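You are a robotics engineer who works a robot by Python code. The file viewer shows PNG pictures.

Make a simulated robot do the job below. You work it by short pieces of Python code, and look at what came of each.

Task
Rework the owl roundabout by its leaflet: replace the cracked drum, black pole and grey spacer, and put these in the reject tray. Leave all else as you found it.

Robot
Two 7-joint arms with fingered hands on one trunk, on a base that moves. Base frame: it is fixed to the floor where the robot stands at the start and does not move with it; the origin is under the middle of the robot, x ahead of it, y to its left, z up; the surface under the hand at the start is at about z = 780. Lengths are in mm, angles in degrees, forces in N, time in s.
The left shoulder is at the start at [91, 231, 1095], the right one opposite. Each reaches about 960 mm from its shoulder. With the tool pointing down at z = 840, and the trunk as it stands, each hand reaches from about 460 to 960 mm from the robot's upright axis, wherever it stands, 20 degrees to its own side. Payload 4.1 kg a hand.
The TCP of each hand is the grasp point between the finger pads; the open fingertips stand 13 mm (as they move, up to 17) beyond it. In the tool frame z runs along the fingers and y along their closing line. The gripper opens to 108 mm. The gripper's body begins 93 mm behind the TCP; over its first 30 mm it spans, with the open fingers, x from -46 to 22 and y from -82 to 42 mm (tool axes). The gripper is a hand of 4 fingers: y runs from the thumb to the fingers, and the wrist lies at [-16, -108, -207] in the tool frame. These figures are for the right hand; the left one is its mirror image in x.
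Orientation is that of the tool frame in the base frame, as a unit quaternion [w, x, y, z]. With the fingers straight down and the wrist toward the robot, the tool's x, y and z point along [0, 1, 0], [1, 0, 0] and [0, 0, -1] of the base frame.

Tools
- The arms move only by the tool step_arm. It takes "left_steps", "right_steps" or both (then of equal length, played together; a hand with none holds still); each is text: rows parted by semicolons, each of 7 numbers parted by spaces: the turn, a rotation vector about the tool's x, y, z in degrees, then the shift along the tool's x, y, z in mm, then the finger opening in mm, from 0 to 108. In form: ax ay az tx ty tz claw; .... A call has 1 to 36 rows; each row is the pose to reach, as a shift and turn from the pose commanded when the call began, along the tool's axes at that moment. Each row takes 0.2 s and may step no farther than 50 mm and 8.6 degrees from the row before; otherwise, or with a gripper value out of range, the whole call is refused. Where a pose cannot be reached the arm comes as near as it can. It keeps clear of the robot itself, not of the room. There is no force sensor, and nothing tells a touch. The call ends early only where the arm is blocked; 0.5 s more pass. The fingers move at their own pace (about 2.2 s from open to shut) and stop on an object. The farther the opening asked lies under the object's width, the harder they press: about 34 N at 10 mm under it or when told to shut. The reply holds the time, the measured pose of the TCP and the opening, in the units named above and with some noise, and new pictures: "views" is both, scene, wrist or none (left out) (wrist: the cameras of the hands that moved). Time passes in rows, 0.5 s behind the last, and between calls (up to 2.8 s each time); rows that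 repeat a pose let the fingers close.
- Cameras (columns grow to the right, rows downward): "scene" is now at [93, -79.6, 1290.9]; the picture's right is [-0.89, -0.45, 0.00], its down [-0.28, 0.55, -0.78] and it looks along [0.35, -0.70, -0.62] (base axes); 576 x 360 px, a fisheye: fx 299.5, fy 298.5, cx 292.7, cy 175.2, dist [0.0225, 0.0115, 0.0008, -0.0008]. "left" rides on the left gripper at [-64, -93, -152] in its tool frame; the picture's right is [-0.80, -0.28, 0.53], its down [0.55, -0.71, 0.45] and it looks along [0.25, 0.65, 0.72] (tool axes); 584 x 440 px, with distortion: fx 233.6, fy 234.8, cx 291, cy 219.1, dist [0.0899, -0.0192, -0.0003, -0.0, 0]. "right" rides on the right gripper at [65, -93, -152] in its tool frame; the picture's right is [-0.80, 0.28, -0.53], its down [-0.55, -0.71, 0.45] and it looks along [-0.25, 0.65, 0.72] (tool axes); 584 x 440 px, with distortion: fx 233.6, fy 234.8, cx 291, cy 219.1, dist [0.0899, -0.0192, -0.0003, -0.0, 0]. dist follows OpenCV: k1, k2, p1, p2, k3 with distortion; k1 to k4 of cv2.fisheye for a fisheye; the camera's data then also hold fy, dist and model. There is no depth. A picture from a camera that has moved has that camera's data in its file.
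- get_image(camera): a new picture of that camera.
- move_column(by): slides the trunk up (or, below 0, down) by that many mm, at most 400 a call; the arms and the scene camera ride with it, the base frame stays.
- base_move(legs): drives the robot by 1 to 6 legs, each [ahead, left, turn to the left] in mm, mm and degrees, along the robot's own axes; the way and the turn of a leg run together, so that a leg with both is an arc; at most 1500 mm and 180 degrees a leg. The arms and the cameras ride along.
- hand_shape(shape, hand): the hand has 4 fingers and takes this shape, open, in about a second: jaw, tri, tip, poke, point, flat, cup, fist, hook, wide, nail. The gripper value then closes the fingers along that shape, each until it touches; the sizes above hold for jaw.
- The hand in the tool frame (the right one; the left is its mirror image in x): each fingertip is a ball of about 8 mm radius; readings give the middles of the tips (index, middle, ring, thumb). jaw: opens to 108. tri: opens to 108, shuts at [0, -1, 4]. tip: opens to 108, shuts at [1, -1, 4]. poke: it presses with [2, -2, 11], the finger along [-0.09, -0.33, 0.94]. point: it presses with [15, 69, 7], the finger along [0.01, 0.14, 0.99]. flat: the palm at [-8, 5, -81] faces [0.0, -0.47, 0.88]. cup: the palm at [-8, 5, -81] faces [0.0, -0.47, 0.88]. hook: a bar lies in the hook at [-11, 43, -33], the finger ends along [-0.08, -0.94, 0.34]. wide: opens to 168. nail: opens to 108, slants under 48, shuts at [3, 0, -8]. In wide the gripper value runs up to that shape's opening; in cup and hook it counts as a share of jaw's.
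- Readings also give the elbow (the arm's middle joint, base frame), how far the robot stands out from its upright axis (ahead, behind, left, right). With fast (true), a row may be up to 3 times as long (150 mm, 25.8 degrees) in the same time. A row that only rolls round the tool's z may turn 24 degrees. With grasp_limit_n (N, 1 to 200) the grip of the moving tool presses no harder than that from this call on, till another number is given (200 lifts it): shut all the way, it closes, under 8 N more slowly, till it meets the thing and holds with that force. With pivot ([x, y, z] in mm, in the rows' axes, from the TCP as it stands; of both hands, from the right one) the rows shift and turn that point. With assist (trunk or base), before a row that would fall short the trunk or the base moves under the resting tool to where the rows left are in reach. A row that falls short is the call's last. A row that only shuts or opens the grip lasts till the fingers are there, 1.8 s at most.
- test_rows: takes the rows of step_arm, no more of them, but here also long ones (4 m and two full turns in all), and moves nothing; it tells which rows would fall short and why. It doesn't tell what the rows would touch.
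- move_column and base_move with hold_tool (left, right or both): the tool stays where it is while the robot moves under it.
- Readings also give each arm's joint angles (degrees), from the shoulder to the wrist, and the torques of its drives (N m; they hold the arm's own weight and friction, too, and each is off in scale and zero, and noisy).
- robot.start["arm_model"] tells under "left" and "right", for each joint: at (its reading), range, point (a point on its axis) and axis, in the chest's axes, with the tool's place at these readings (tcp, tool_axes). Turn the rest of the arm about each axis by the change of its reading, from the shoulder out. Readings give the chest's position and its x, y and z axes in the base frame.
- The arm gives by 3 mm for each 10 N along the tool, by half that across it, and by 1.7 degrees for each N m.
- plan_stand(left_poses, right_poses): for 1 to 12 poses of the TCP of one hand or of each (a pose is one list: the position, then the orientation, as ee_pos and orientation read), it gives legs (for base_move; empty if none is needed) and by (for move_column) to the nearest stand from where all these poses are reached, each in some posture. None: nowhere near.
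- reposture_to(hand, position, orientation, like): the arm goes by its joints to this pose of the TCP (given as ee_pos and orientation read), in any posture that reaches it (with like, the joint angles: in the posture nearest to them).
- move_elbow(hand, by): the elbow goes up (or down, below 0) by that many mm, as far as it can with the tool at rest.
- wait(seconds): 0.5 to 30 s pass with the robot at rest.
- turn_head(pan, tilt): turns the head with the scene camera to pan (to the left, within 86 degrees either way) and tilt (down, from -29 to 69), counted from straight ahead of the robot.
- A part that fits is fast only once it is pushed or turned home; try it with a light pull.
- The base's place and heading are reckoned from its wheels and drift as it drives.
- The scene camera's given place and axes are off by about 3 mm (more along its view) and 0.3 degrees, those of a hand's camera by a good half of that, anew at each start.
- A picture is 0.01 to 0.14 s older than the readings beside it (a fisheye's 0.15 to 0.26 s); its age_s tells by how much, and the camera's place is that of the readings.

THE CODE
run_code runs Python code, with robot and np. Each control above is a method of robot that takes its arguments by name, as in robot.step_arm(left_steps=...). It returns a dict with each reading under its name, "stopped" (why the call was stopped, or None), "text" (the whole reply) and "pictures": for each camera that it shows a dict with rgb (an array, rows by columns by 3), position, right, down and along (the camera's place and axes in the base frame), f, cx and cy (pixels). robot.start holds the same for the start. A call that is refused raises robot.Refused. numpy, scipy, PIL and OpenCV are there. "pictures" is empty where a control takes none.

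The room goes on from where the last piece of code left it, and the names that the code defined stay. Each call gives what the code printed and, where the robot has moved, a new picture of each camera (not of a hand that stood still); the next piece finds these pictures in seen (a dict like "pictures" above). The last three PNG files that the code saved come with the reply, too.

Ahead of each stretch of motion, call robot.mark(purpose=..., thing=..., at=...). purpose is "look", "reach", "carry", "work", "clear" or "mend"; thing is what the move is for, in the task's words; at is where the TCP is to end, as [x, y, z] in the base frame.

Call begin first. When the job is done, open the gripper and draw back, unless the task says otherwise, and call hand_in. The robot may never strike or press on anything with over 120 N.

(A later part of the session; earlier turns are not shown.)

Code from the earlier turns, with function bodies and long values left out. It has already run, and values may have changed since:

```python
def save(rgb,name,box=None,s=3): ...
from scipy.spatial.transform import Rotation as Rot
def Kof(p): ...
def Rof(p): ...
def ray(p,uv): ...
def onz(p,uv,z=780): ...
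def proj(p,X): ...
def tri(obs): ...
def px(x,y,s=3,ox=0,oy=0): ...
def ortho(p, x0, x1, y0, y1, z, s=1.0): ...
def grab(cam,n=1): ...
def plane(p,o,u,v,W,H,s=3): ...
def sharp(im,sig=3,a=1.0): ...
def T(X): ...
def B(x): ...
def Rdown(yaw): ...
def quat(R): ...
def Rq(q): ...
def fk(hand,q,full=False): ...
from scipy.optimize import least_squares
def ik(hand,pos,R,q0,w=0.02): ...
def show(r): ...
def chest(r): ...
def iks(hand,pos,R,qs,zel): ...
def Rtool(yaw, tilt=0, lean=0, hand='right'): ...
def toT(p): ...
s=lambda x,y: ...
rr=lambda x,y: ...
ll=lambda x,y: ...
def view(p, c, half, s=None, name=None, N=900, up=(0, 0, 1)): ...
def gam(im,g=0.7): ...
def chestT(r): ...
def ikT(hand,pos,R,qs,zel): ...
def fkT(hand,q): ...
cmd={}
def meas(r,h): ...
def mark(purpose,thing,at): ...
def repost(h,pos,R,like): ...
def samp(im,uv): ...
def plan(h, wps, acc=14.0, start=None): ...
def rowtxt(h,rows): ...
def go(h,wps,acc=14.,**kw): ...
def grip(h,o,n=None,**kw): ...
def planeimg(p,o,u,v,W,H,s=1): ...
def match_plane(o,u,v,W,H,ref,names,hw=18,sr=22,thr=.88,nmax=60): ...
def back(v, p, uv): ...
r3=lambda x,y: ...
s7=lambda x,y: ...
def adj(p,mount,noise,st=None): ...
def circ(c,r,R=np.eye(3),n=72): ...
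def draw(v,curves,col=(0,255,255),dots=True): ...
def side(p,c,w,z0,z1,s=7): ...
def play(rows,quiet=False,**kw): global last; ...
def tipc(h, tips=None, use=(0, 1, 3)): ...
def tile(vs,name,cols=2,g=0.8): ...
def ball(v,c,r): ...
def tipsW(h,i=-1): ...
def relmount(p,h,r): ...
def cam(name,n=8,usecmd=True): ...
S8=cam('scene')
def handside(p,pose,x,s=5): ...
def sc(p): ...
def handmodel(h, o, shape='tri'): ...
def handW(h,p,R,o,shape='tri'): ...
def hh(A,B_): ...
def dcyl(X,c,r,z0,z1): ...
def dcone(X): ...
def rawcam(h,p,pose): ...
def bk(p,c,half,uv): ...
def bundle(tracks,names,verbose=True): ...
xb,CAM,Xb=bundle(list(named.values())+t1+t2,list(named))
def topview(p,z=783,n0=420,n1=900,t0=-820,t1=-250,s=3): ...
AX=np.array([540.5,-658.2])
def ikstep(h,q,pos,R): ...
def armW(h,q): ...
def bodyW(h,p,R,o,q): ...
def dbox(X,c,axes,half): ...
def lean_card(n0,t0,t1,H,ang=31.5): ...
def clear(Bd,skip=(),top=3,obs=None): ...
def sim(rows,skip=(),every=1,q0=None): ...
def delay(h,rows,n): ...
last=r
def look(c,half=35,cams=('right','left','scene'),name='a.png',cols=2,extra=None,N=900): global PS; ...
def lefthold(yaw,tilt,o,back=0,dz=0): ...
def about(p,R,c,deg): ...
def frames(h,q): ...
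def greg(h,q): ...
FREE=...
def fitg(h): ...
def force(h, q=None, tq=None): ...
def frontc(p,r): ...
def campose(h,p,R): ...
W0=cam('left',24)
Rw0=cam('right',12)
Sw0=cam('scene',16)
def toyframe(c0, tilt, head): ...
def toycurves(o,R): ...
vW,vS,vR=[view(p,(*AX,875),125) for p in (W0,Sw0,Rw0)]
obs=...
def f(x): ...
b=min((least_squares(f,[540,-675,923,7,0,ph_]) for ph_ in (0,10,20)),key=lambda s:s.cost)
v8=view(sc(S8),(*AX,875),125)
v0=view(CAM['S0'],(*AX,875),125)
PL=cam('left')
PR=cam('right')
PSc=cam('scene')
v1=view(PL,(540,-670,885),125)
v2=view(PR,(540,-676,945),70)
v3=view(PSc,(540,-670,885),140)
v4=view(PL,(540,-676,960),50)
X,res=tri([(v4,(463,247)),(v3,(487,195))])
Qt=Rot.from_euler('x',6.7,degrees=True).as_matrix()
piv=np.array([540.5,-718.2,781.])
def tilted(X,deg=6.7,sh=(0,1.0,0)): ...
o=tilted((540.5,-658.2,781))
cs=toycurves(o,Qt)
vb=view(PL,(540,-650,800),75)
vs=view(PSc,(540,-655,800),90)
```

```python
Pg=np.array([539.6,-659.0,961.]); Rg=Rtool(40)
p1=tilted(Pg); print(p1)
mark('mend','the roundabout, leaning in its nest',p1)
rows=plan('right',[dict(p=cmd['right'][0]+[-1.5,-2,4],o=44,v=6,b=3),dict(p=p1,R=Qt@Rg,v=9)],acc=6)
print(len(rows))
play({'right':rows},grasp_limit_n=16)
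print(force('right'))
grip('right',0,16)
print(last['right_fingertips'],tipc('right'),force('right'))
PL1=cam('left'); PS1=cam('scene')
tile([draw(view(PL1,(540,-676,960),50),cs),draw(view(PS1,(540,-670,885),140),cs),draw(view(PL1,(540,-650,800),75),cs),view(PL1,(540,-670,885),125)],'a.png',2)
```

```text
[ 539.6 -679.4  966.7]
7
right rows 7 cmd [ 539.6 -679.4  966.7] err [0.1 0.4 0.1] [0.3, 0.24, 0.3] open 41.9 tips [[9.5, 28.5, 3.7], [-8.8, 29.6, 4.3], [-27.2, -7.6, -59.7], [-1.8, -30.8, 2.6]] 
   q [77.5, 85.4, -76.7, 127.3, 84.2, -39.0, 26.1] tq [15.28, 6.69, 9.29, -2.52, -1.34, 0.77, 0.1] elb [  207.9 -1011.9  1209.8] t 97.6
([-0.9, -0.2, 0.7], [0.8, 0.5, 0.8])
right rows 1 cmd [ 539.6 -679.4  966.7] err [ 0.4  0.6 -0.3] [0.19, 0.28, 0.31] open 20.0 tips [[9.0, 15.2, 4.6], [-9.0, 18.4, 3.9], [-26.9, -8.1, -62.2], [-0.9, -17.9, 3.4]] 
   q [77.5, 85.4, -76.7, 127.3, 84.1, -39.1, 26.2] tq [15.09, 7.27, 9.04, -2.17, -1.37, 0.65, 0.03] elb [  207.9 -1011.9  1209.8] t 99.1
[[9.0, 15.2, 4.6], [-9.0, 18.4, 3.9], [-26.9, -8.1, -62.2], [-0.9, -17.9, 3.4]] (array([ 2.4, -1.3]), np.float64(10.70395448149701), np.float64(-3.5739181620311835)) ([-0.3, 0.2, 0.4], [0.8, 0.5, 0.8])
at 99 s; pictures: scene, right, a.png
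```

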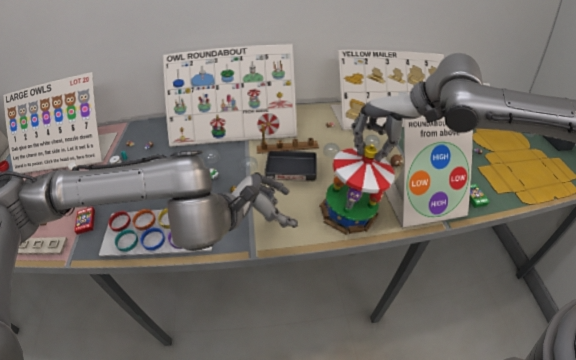

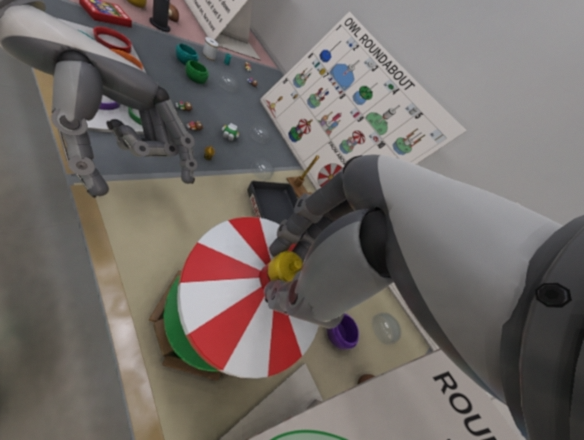

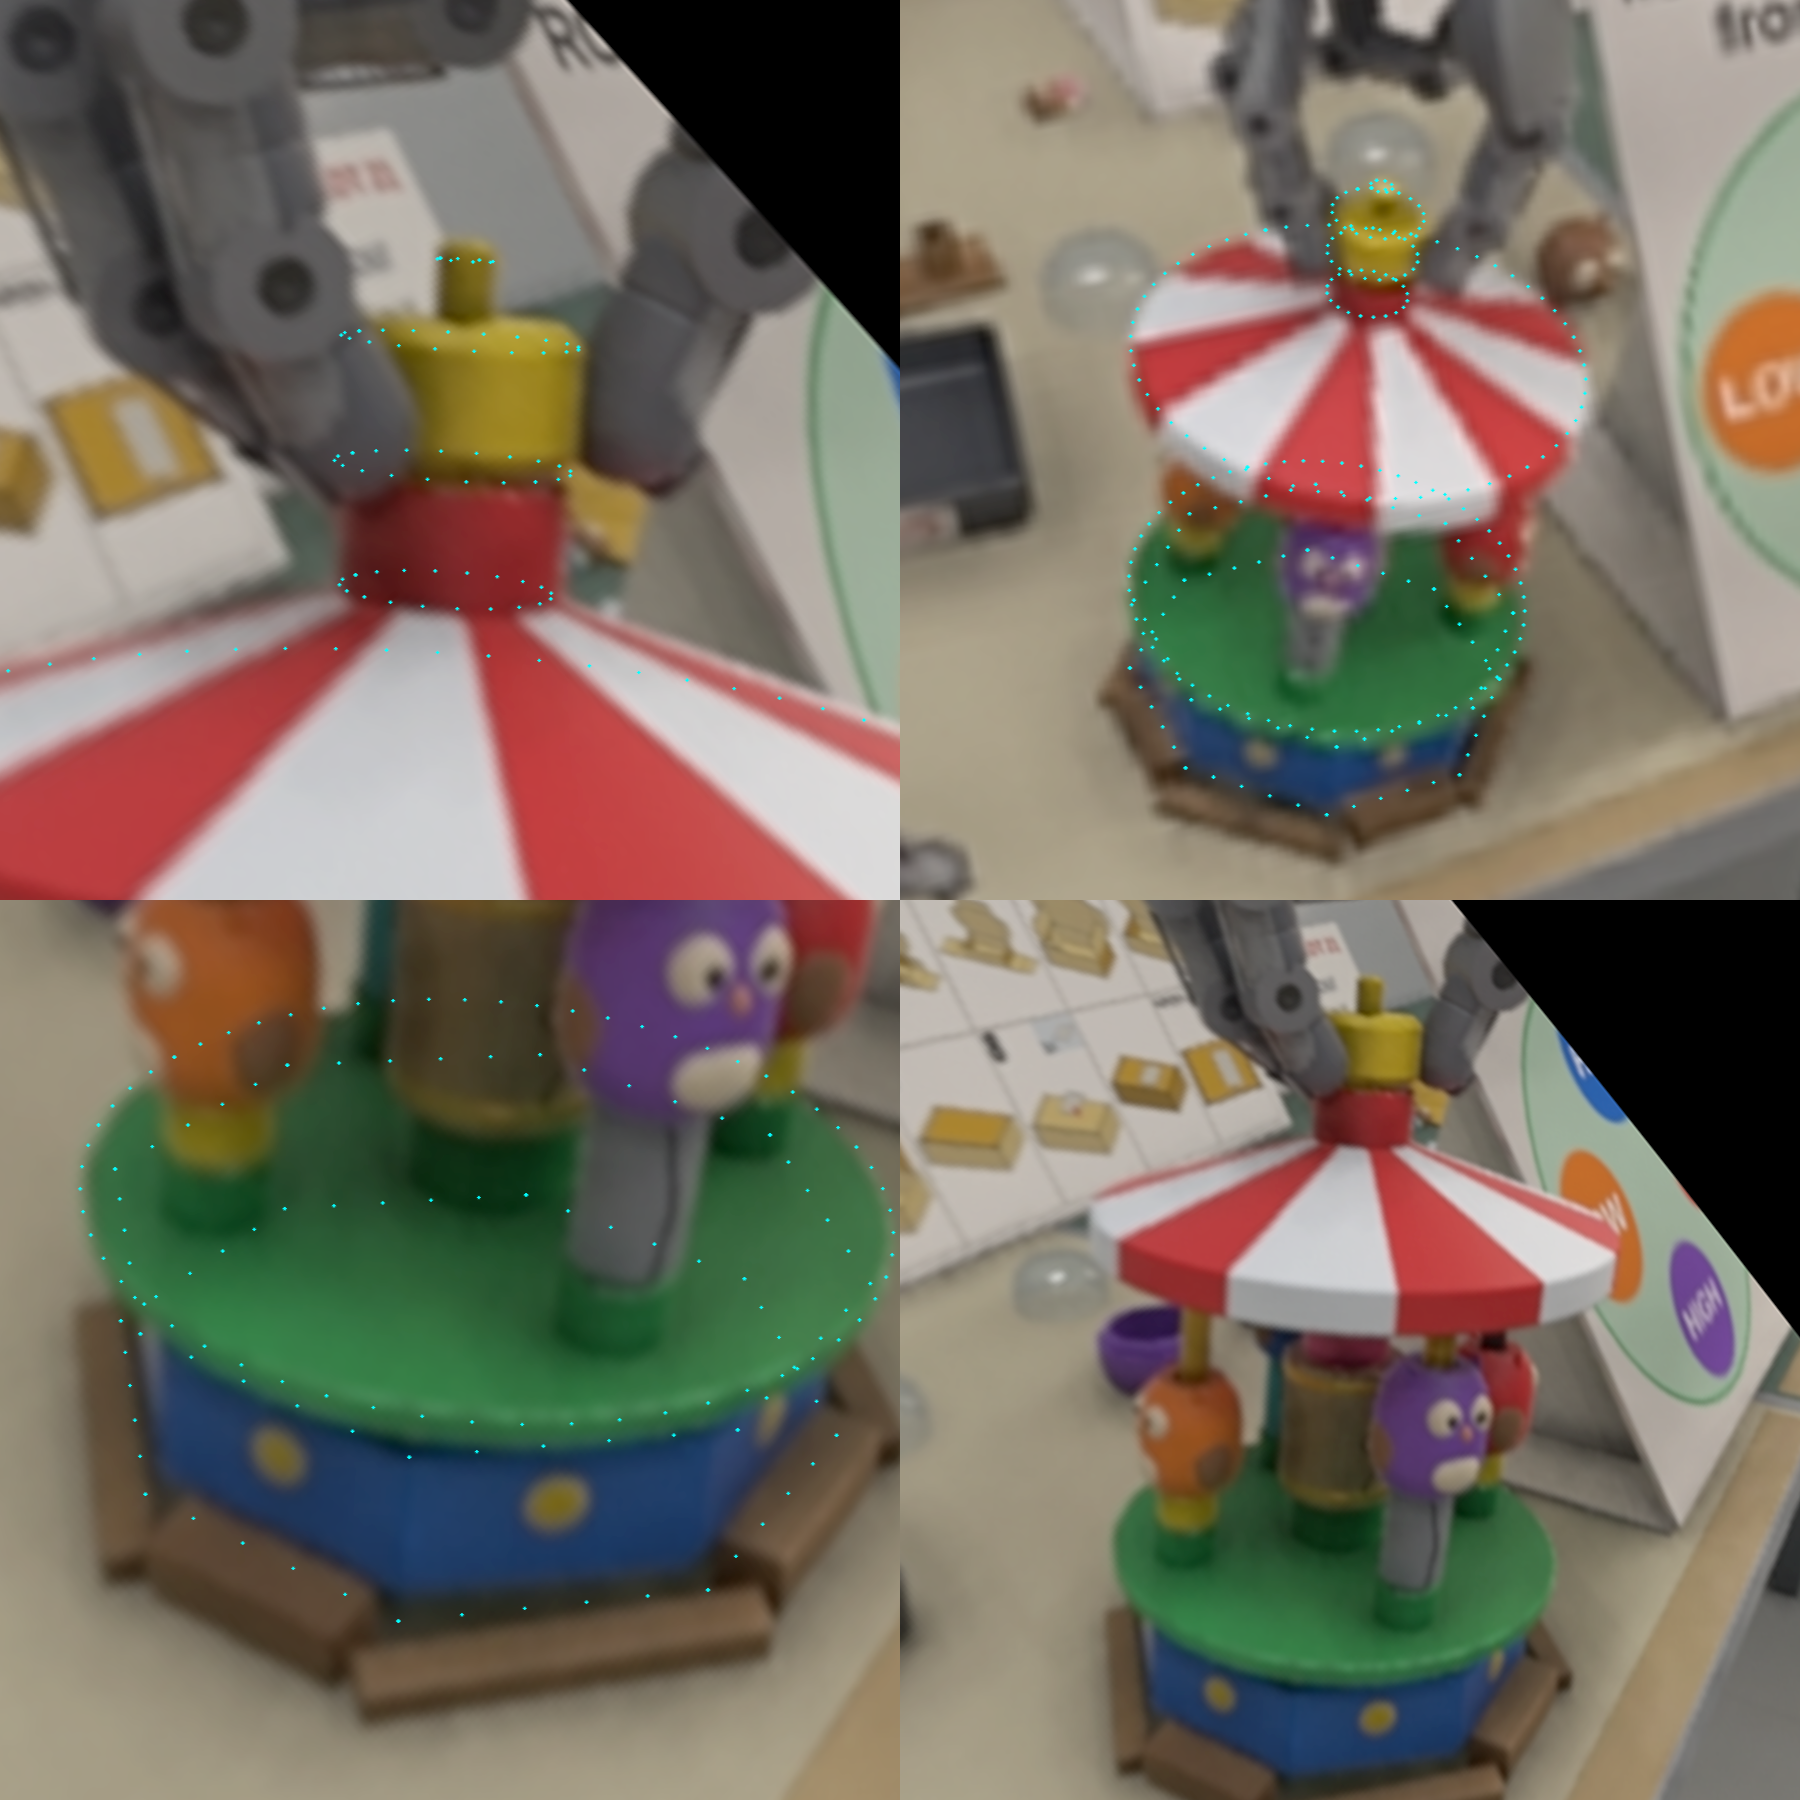

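```python
def toyat(deg,dz,dt=0):
    Q=Rot.from_euler('x',deg,degrees=True).as_matrix(); c=np.array([540.5,-658.2,781.])
    return c+Q@(Pg-c)+[0,dt,dz], Q@Rg
pa,Ra=toyat(3.0,11.5,-0.8); pb,Rb=toyat(0,8,-0.8); pc,Rc=toyat(0,5,-0.3)
mark('mend','the roundabout: stand it upright in its nest',Pg)
rows=plan('right',[dict(p=pa,R=Ra,v=4,b=2),dict(p=pb,R=Rb,v=4,b=2),dict(p=pc,R=Rc,v=3)],acc=4)
print(len(rows))
play({'right':rows})
print(last['right_fingertips'],tipc('right'),force('right'))
PL1=cam('left'); PS1=cam('scene')
cs0=toycurves(np.array([540.5,-658.2,781.]),np.eye(3))
tile([draw(view(PL1,(540,-658,960),50),cs0),draw(view(PS1,(540,-670,885),140),cs0),draw(view(PL1,(540,-650,800),75),cs0),view(PL1,(540,-660,885),125)],'a.png',2)
```

```text
11
right rows 11 cmd [ 539.6 -659.3  966. ] err [ 0.3 -0.2  0.1] [0.15, 0.07, 0.15] open 17.8 tips [[9.5, 14.2, 4.4], [-10.2, 17.9, 4.2], [-27.5, -3.7, -70.5], [0.3, -16.7, 3.0]] 
   q [81.7, 81.2, -79.2, 128.9, 76.8, -46.3, 33.3] tq [18.32, 6.92, 11.52, -2.27, -1.84, 1.05, 0.13] elb [ 234.7 -996.7 1211.7] t 101.8
[[9.5, 14.2, 4.4], [-10.2, 17.9, 4.2], [-27.5, -3.7, -70.5], [0.3, -16.7, 3.0]] (array([ 2.9, -1.7]), np.float64(10.17675132984488), np.float64(-3.866666666666667)) ([0.2, -0.1, -4.9], [0.7, 0.4, 0.8])
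at 102 s; pictures: scene, right, a.png
```

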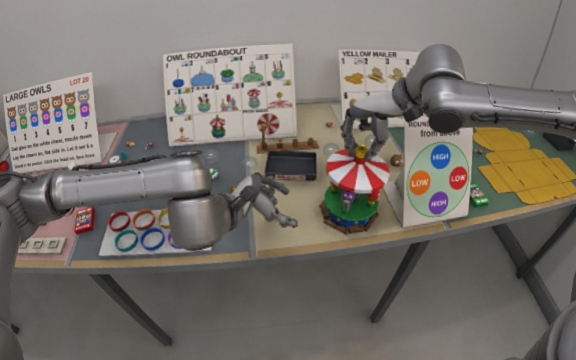

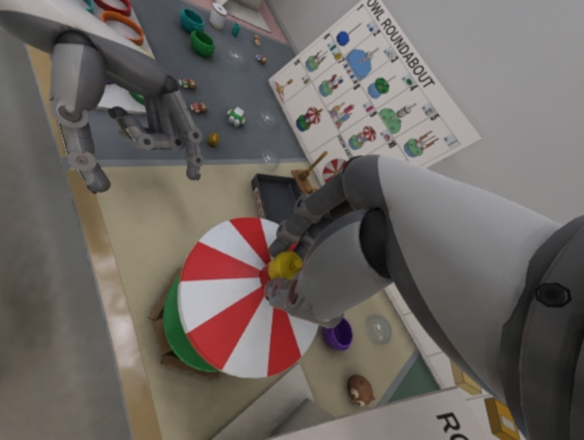

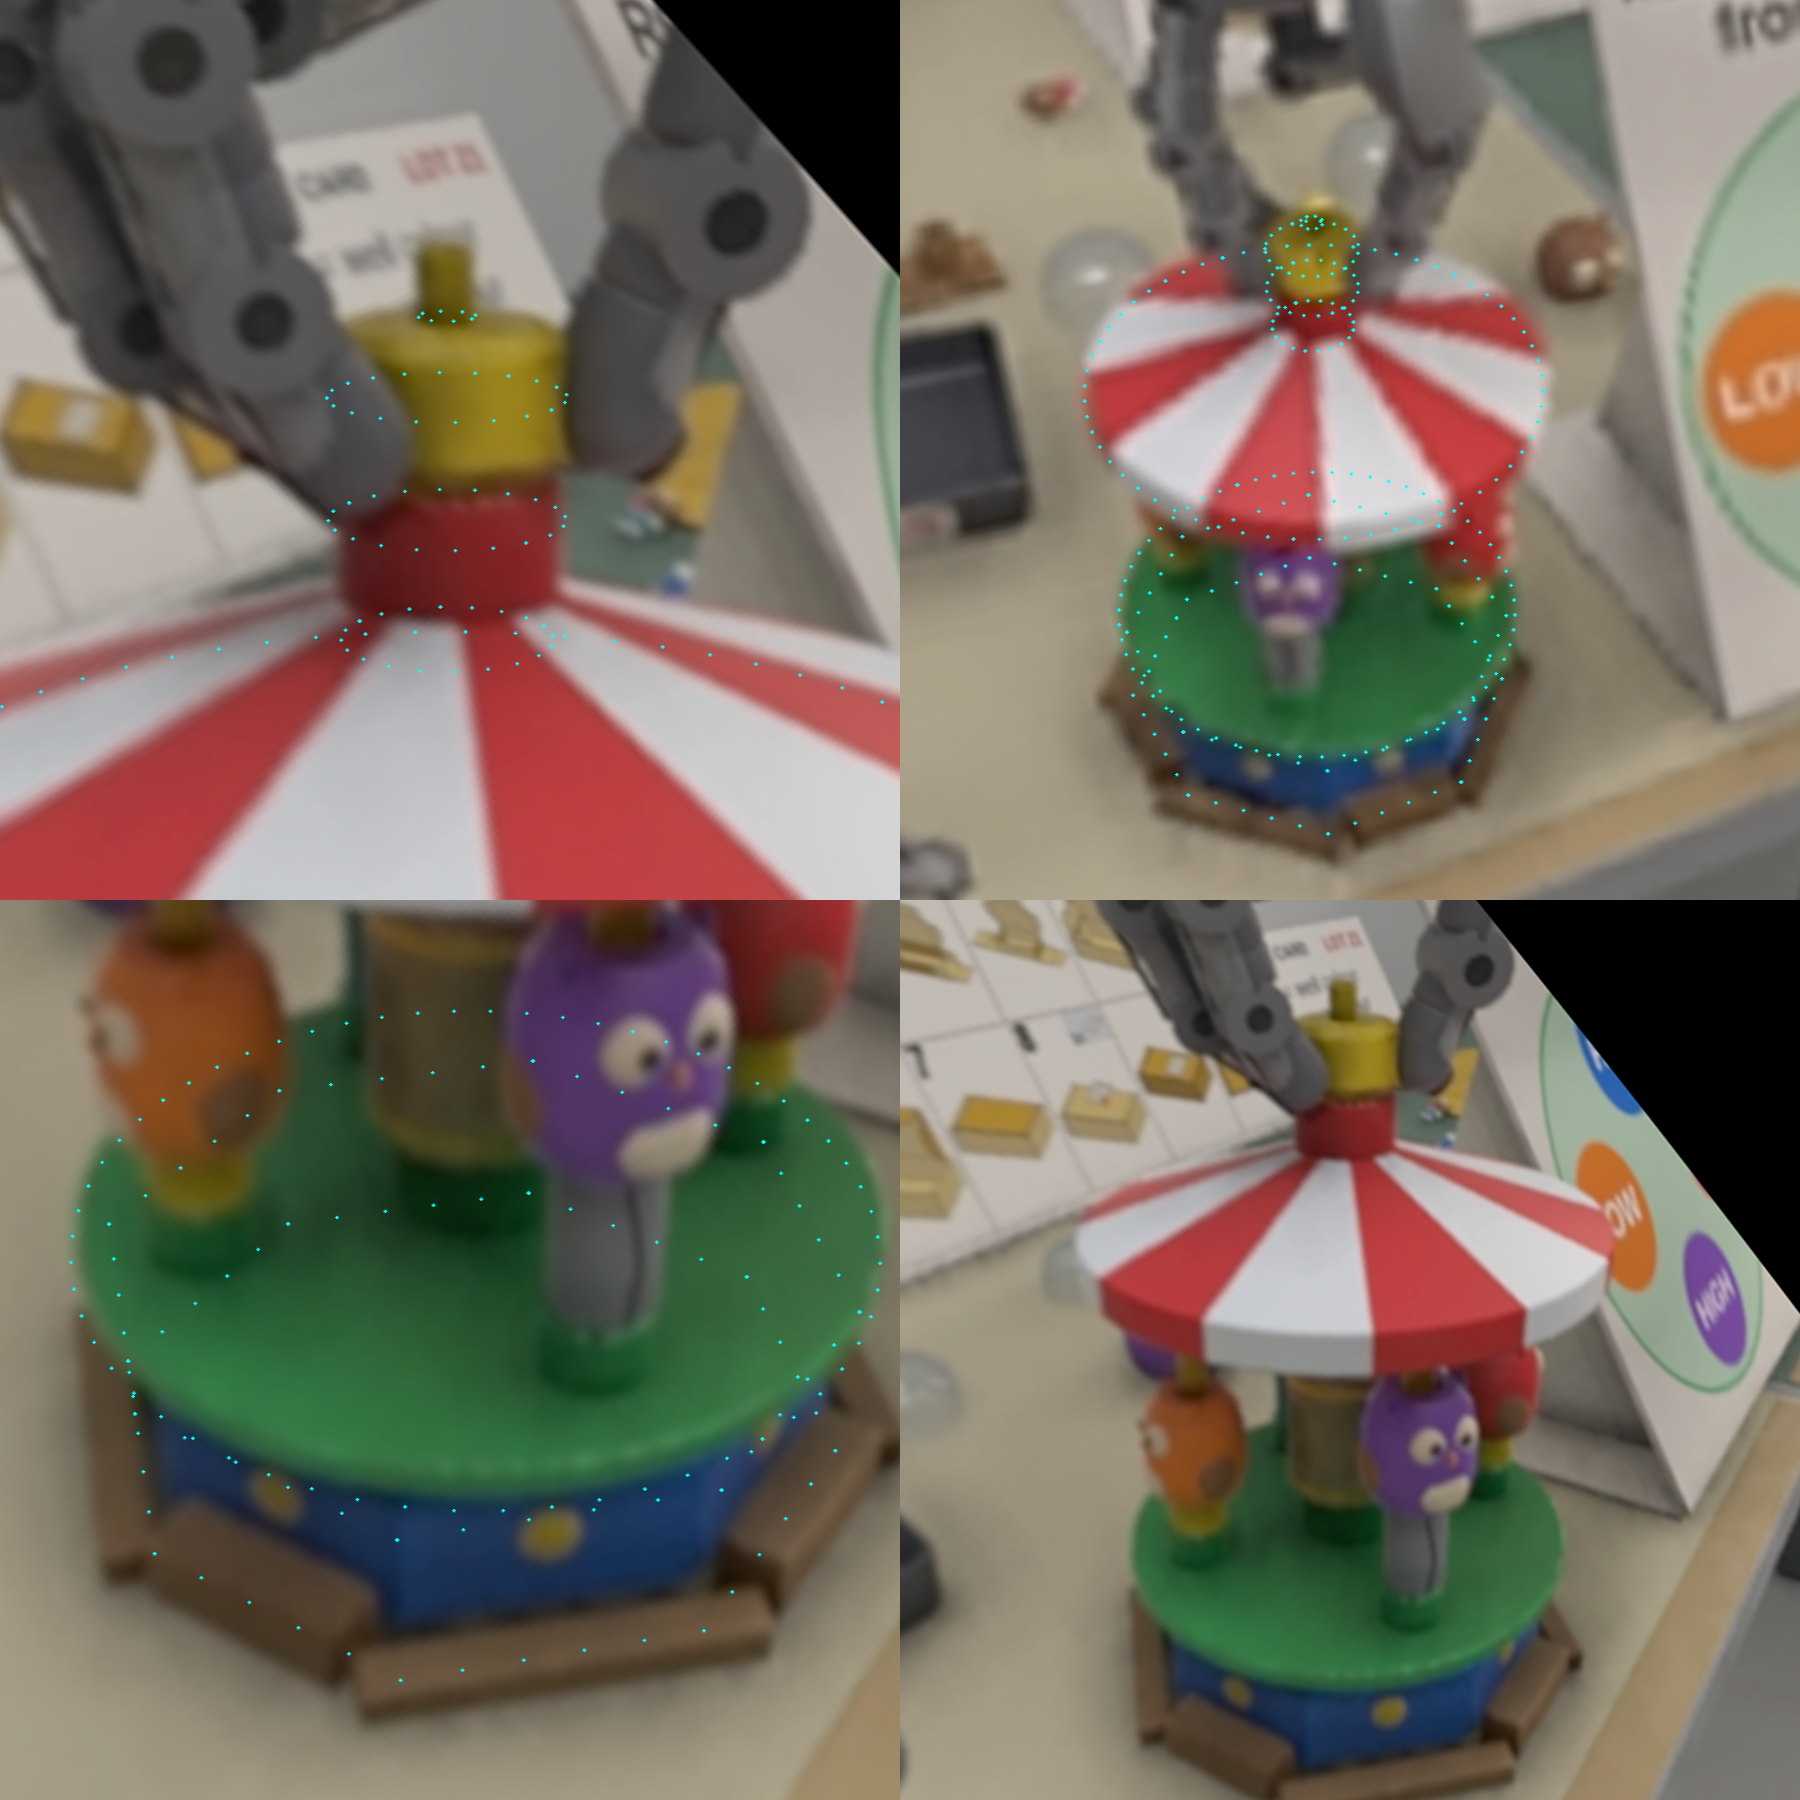

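```python
go('right',[dict(p=Pg+[0,0,-0.8],R=Rg,v=3)],acc=4)
print(tipc('right'),force('right'))
PL2=cam('left',16); PS2=cam('scene')
tile([draw(view(PL2,(540,-658,960),50),cs0),draw(view(PS2,(540,-670,885),140),cs0),draw(view(PL2,(540,-650,800),75),cs0),view(sc(S8),(540,-670,885),140)],'a.png',2)
```

```text
right rows 3 cmd [ 539.6 -659.   960.2] err [-0.4 -0.6  1. ] [0.15, 0.07, 0.15] open 17.5 tips [[9.5, 14.2, 4.4], [-10.2, 17.9, 4.2], [-27.5, -3.7, -70.5], [0.3, -16.7, 3.0]] 
   q [80.9, 81.0, -79.4, 128.8, 75.8, -45.9, 33.7] tq [17.62, 6.27, 10.05, -3.02, -1.59, 0.41, -0.03] elb [ 233.9 -993.8 1207.7] t 102.9
(array([ 2.9, -1.7]), np.float64(10.17675132984488), np.float64(-3.866666666666666)) ([-0.2, 1.2, -1.5], [0.7, 0.4, 0.8])
at 103 s; pictures: scene, right, a.png
```

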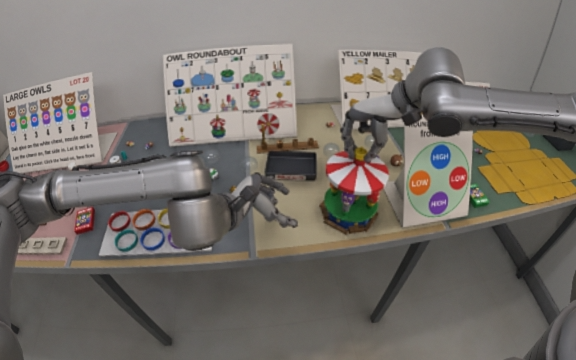

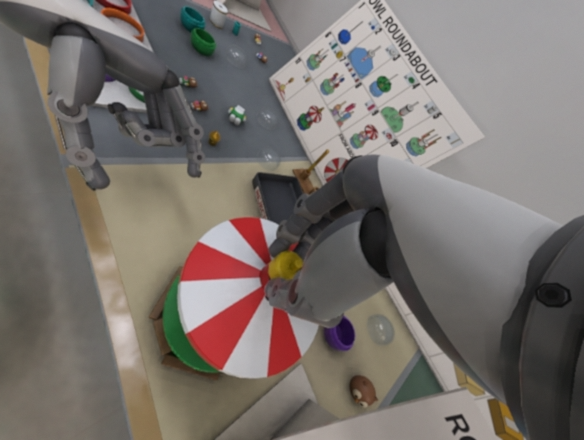

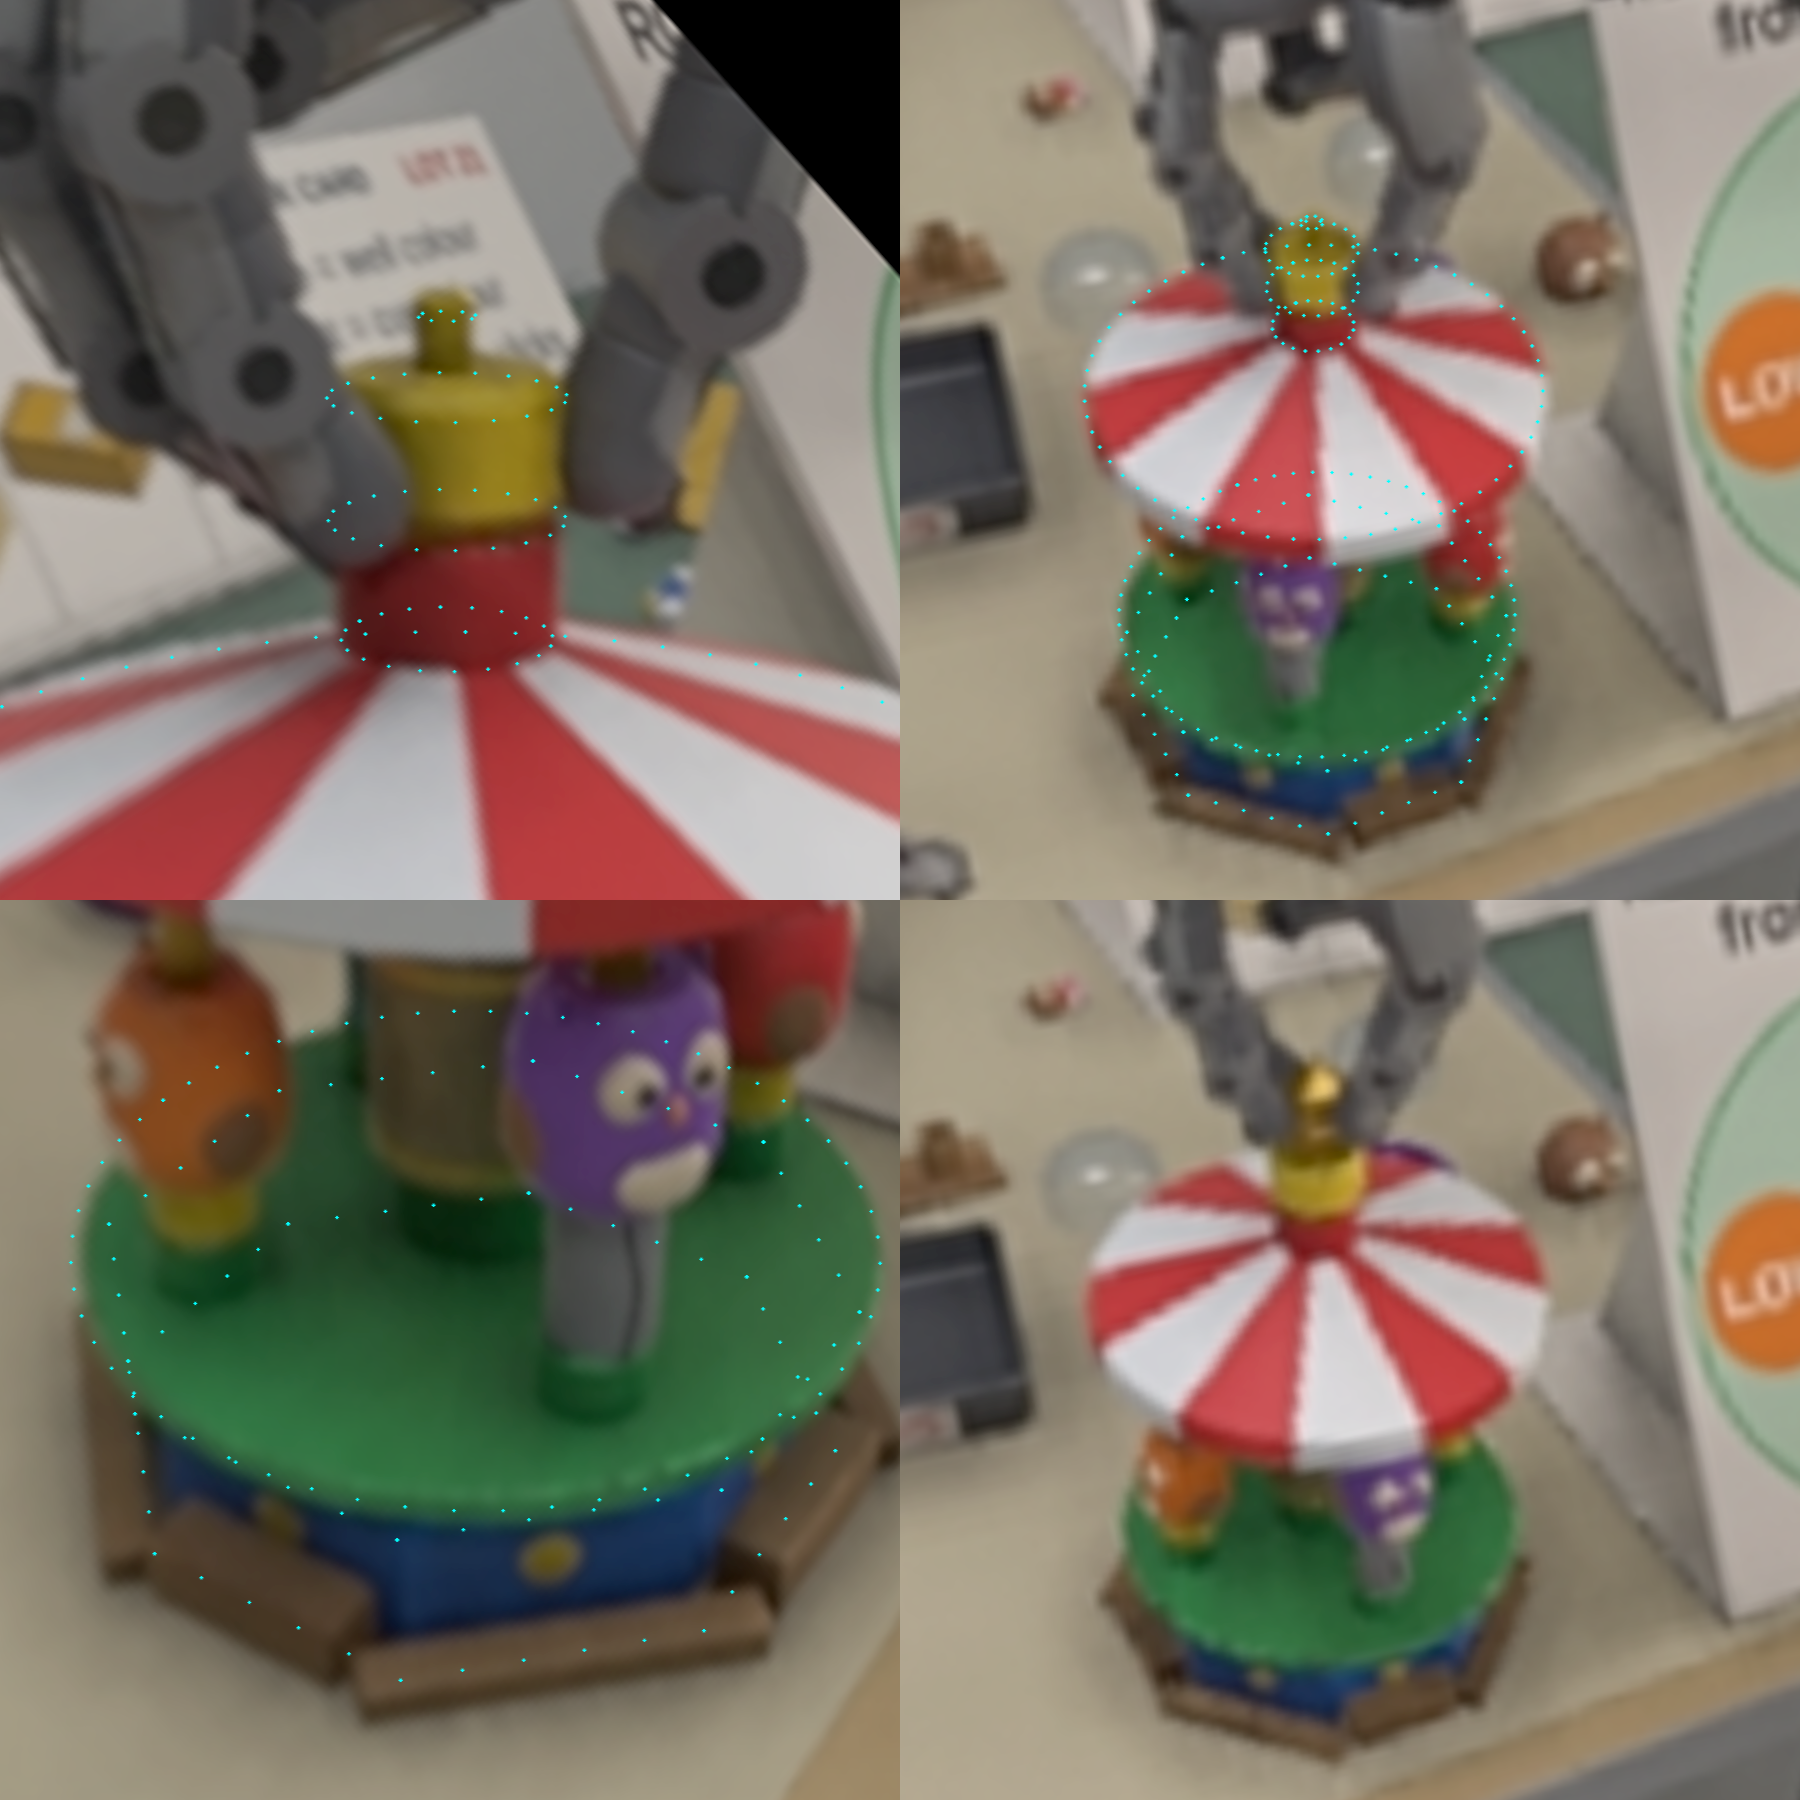

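```python
def turnrows(h,c,deg,o,step=20,dz=0,start=None):
    p0,R0_=start if start is not None else cmd[h]
    n=max(2,int(np.ceil(abs(deg)/step))+1)
    # eased at both ends
    w=np.ones(n); w[0]=w[-1]=.5; s=np.cumsum(w)/w.sum()
    out=[]
    for u in s:
        p,R=about(p0,R0_,c,deg*u); out.append((p+[0,0,dz*u],R,o))
    return out
rows=turnrows('right',AX,105,0,step=8)
sim({'right':rows},skip=('axle','canopy'))
print(AX,len(rows))
```

```text
rows 15 arm-arm (141.3, 'indextip', 'indextip', 1)
  right [] q [ 81.6  57.2 -65.1  87.9 131.9 -99.4 -91.8] elb [ 354.8 -898.  1166.9]
[ 540.5 -658.2] 15
at 103 s; pictures: none, as the robot has not moved
```

```python
mark('work','the yellow cap: turn it loose',rows[-1][0])
play({'right':rows})
print(tipc('right'),force('right'))
PL3=cam('left',16); PS3=cam('scene')
a=view(PL2,(540.5,-658.2,958),30); b=view(PL3,(540.5,-658.2,958),30)
tile([a,b,view(PL2,(540,-660,860),110),view(PL3,(540,-660,860),110)],'a.png',2)
```

```text
right rows 15 cmd [ 541.5 -658.9  960.2] err [ 0.2 -0.2  1.4] [-0.13, 0.19, 0.07] open 19.8 tips [[9.5, 14.2, 4.4], [-10.7, 17.3, 3.9], [-27.5, -3.7, -70.5], [0.3, -16.7, 3.0]] 
   q [81.7, 57.4, -65.2, 88.2, 131.8, -99.5, -91.7] tq [23.38, 5.99, 9.14, -1.14, -0.12, 0.1, 0.02] elb [ 351.9 -897.2 1171. ] t 106.4
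(array([0.8, 2.9]), np.float64(10.03681641628291), np.float64(-3.766666666666666)) ([0.1, -2.1, 0.2], [0.5, 0.6, 0.8])
at 106 s; pictures: scene, right, a.png
```

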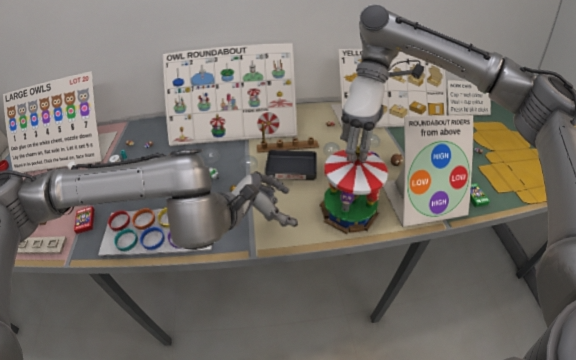

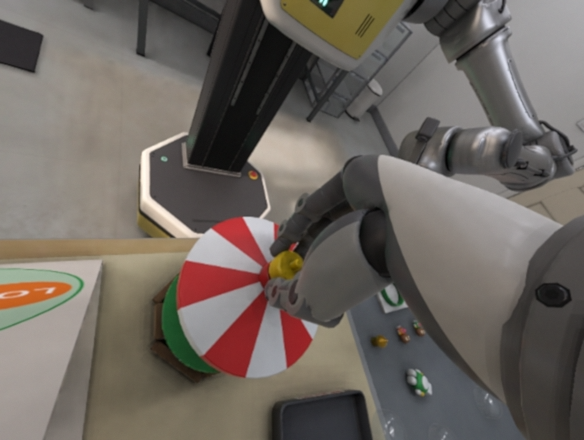

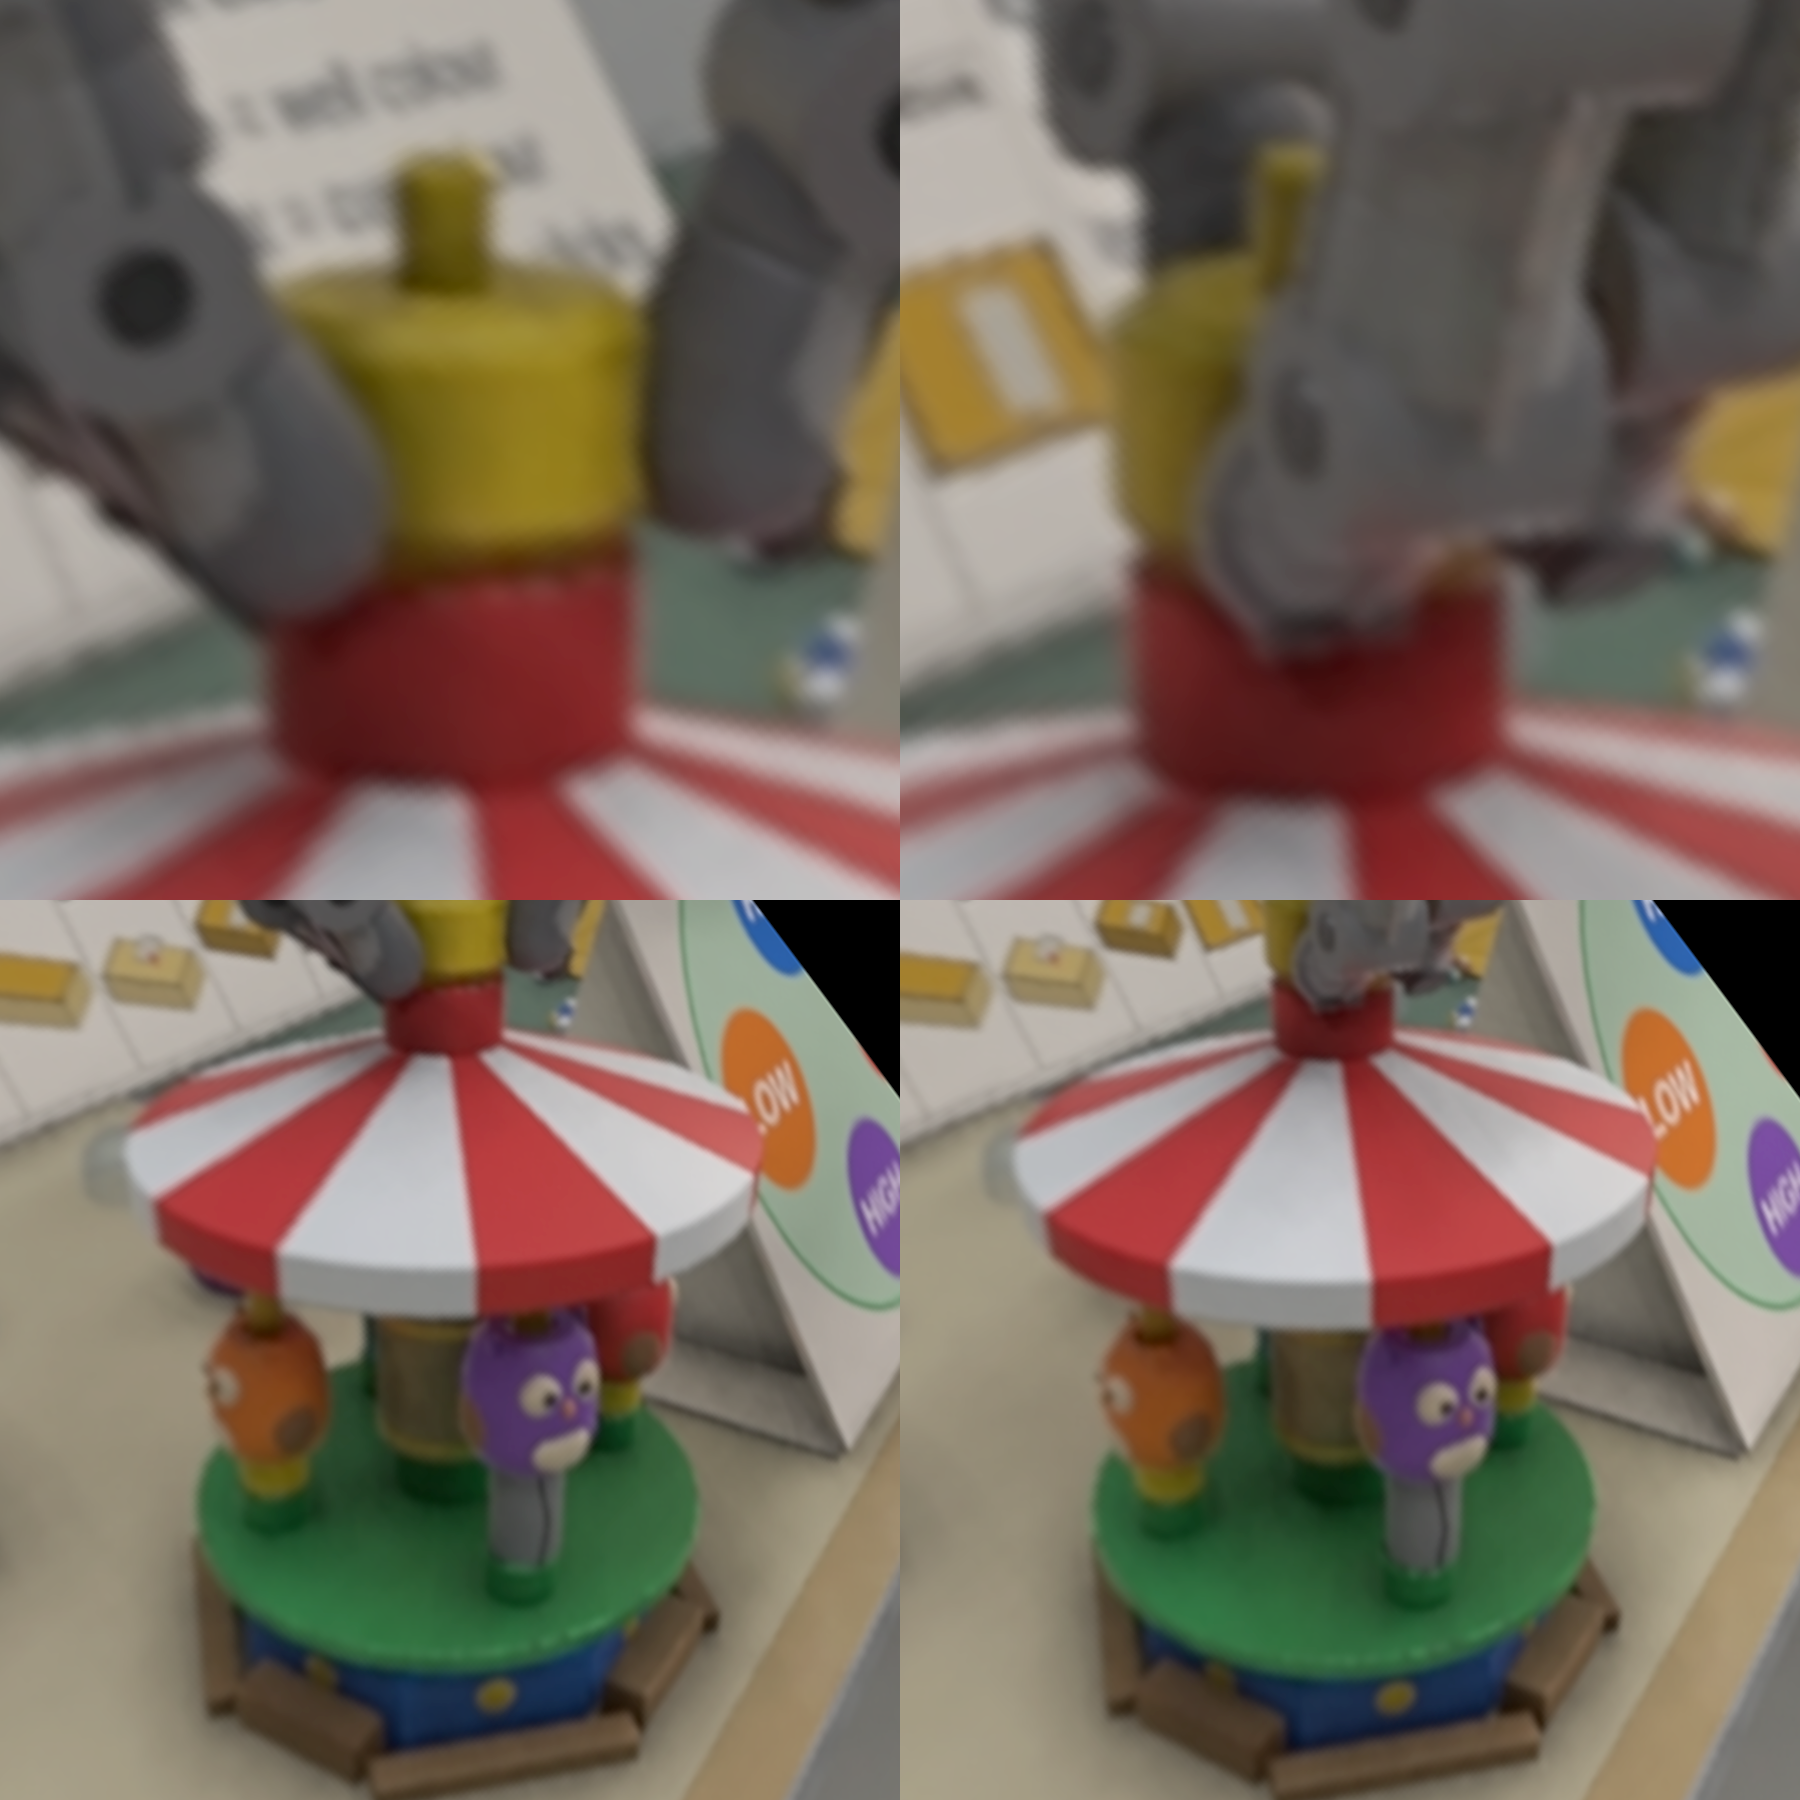

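```python
CAPTURN=[116,105]
def rollrows(h,deg,o,step=20,dz=0,start=None):
    p0,R0_=start if start is not None else cmd[h]
    return turnrows(h,p0[:2],deg,o,step,dz,(p0,R0_))
pc_=np.array([*AX,962.5])
rows=[(cmd['right'][0],cmd['right'][1],34)]
p_,R_=pc_,Rtool(139)
rows+=[(p_,R_,34)]+rollrows('right',-169,34,step=22,start=(p_,R_))
sim({'right':rows},skip=('axle','canopy'))
mark('reach','the yellow cap, for the next turn',pc_)
play({'right':rows})
print(force('right')); FREE['right'].append((last['right_joint angles'],last['right_joint torques']))
PL4=cam('left',16); PS4=cam('scene'); PR4=cam('right')
c=view(PL4,(540.5,-658.2,958),30)
tile([a,c,draw(view(PS4,(540,-670,885),140),cs0),draw(view(PR4,(540.5,-658.2,955),40),cs0)],'a.png',2)
```

```text
rows 11 arm-arm (125.8, 'camera', 'camera', 9)
  right [] q [ 87.3  67.1 -83.5 133.5  60.1 -93.2 116.3] elb [ 315.4 -936.4 1205.4]
right rows 11 cmd [ 540.5 -658.2  962.5] err [-2.2  0.2 -0.4] [0.25, 0.04, 0.05] open 35.9 tips [[9.5, 25.3, 4.1], [-9.6, 24.9, 4.2], [-26.9, -8.4, -60.1], [-1.4, -24.8, 3.3]] 
   q [86.8, 67.3, -82.9, 133.8, 60.0, -93.4, 116.1] tq [18.35, 4.98, 8.05, -2.26, -1.67, -0.47, 0.02] elb [ 312.  -937.1 1204. ] t 109.9
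([-0.3, 0.3, 0.3], [0.8, 0.4, 0.8])
at 110 s; pictures: scene, right, a.png
```

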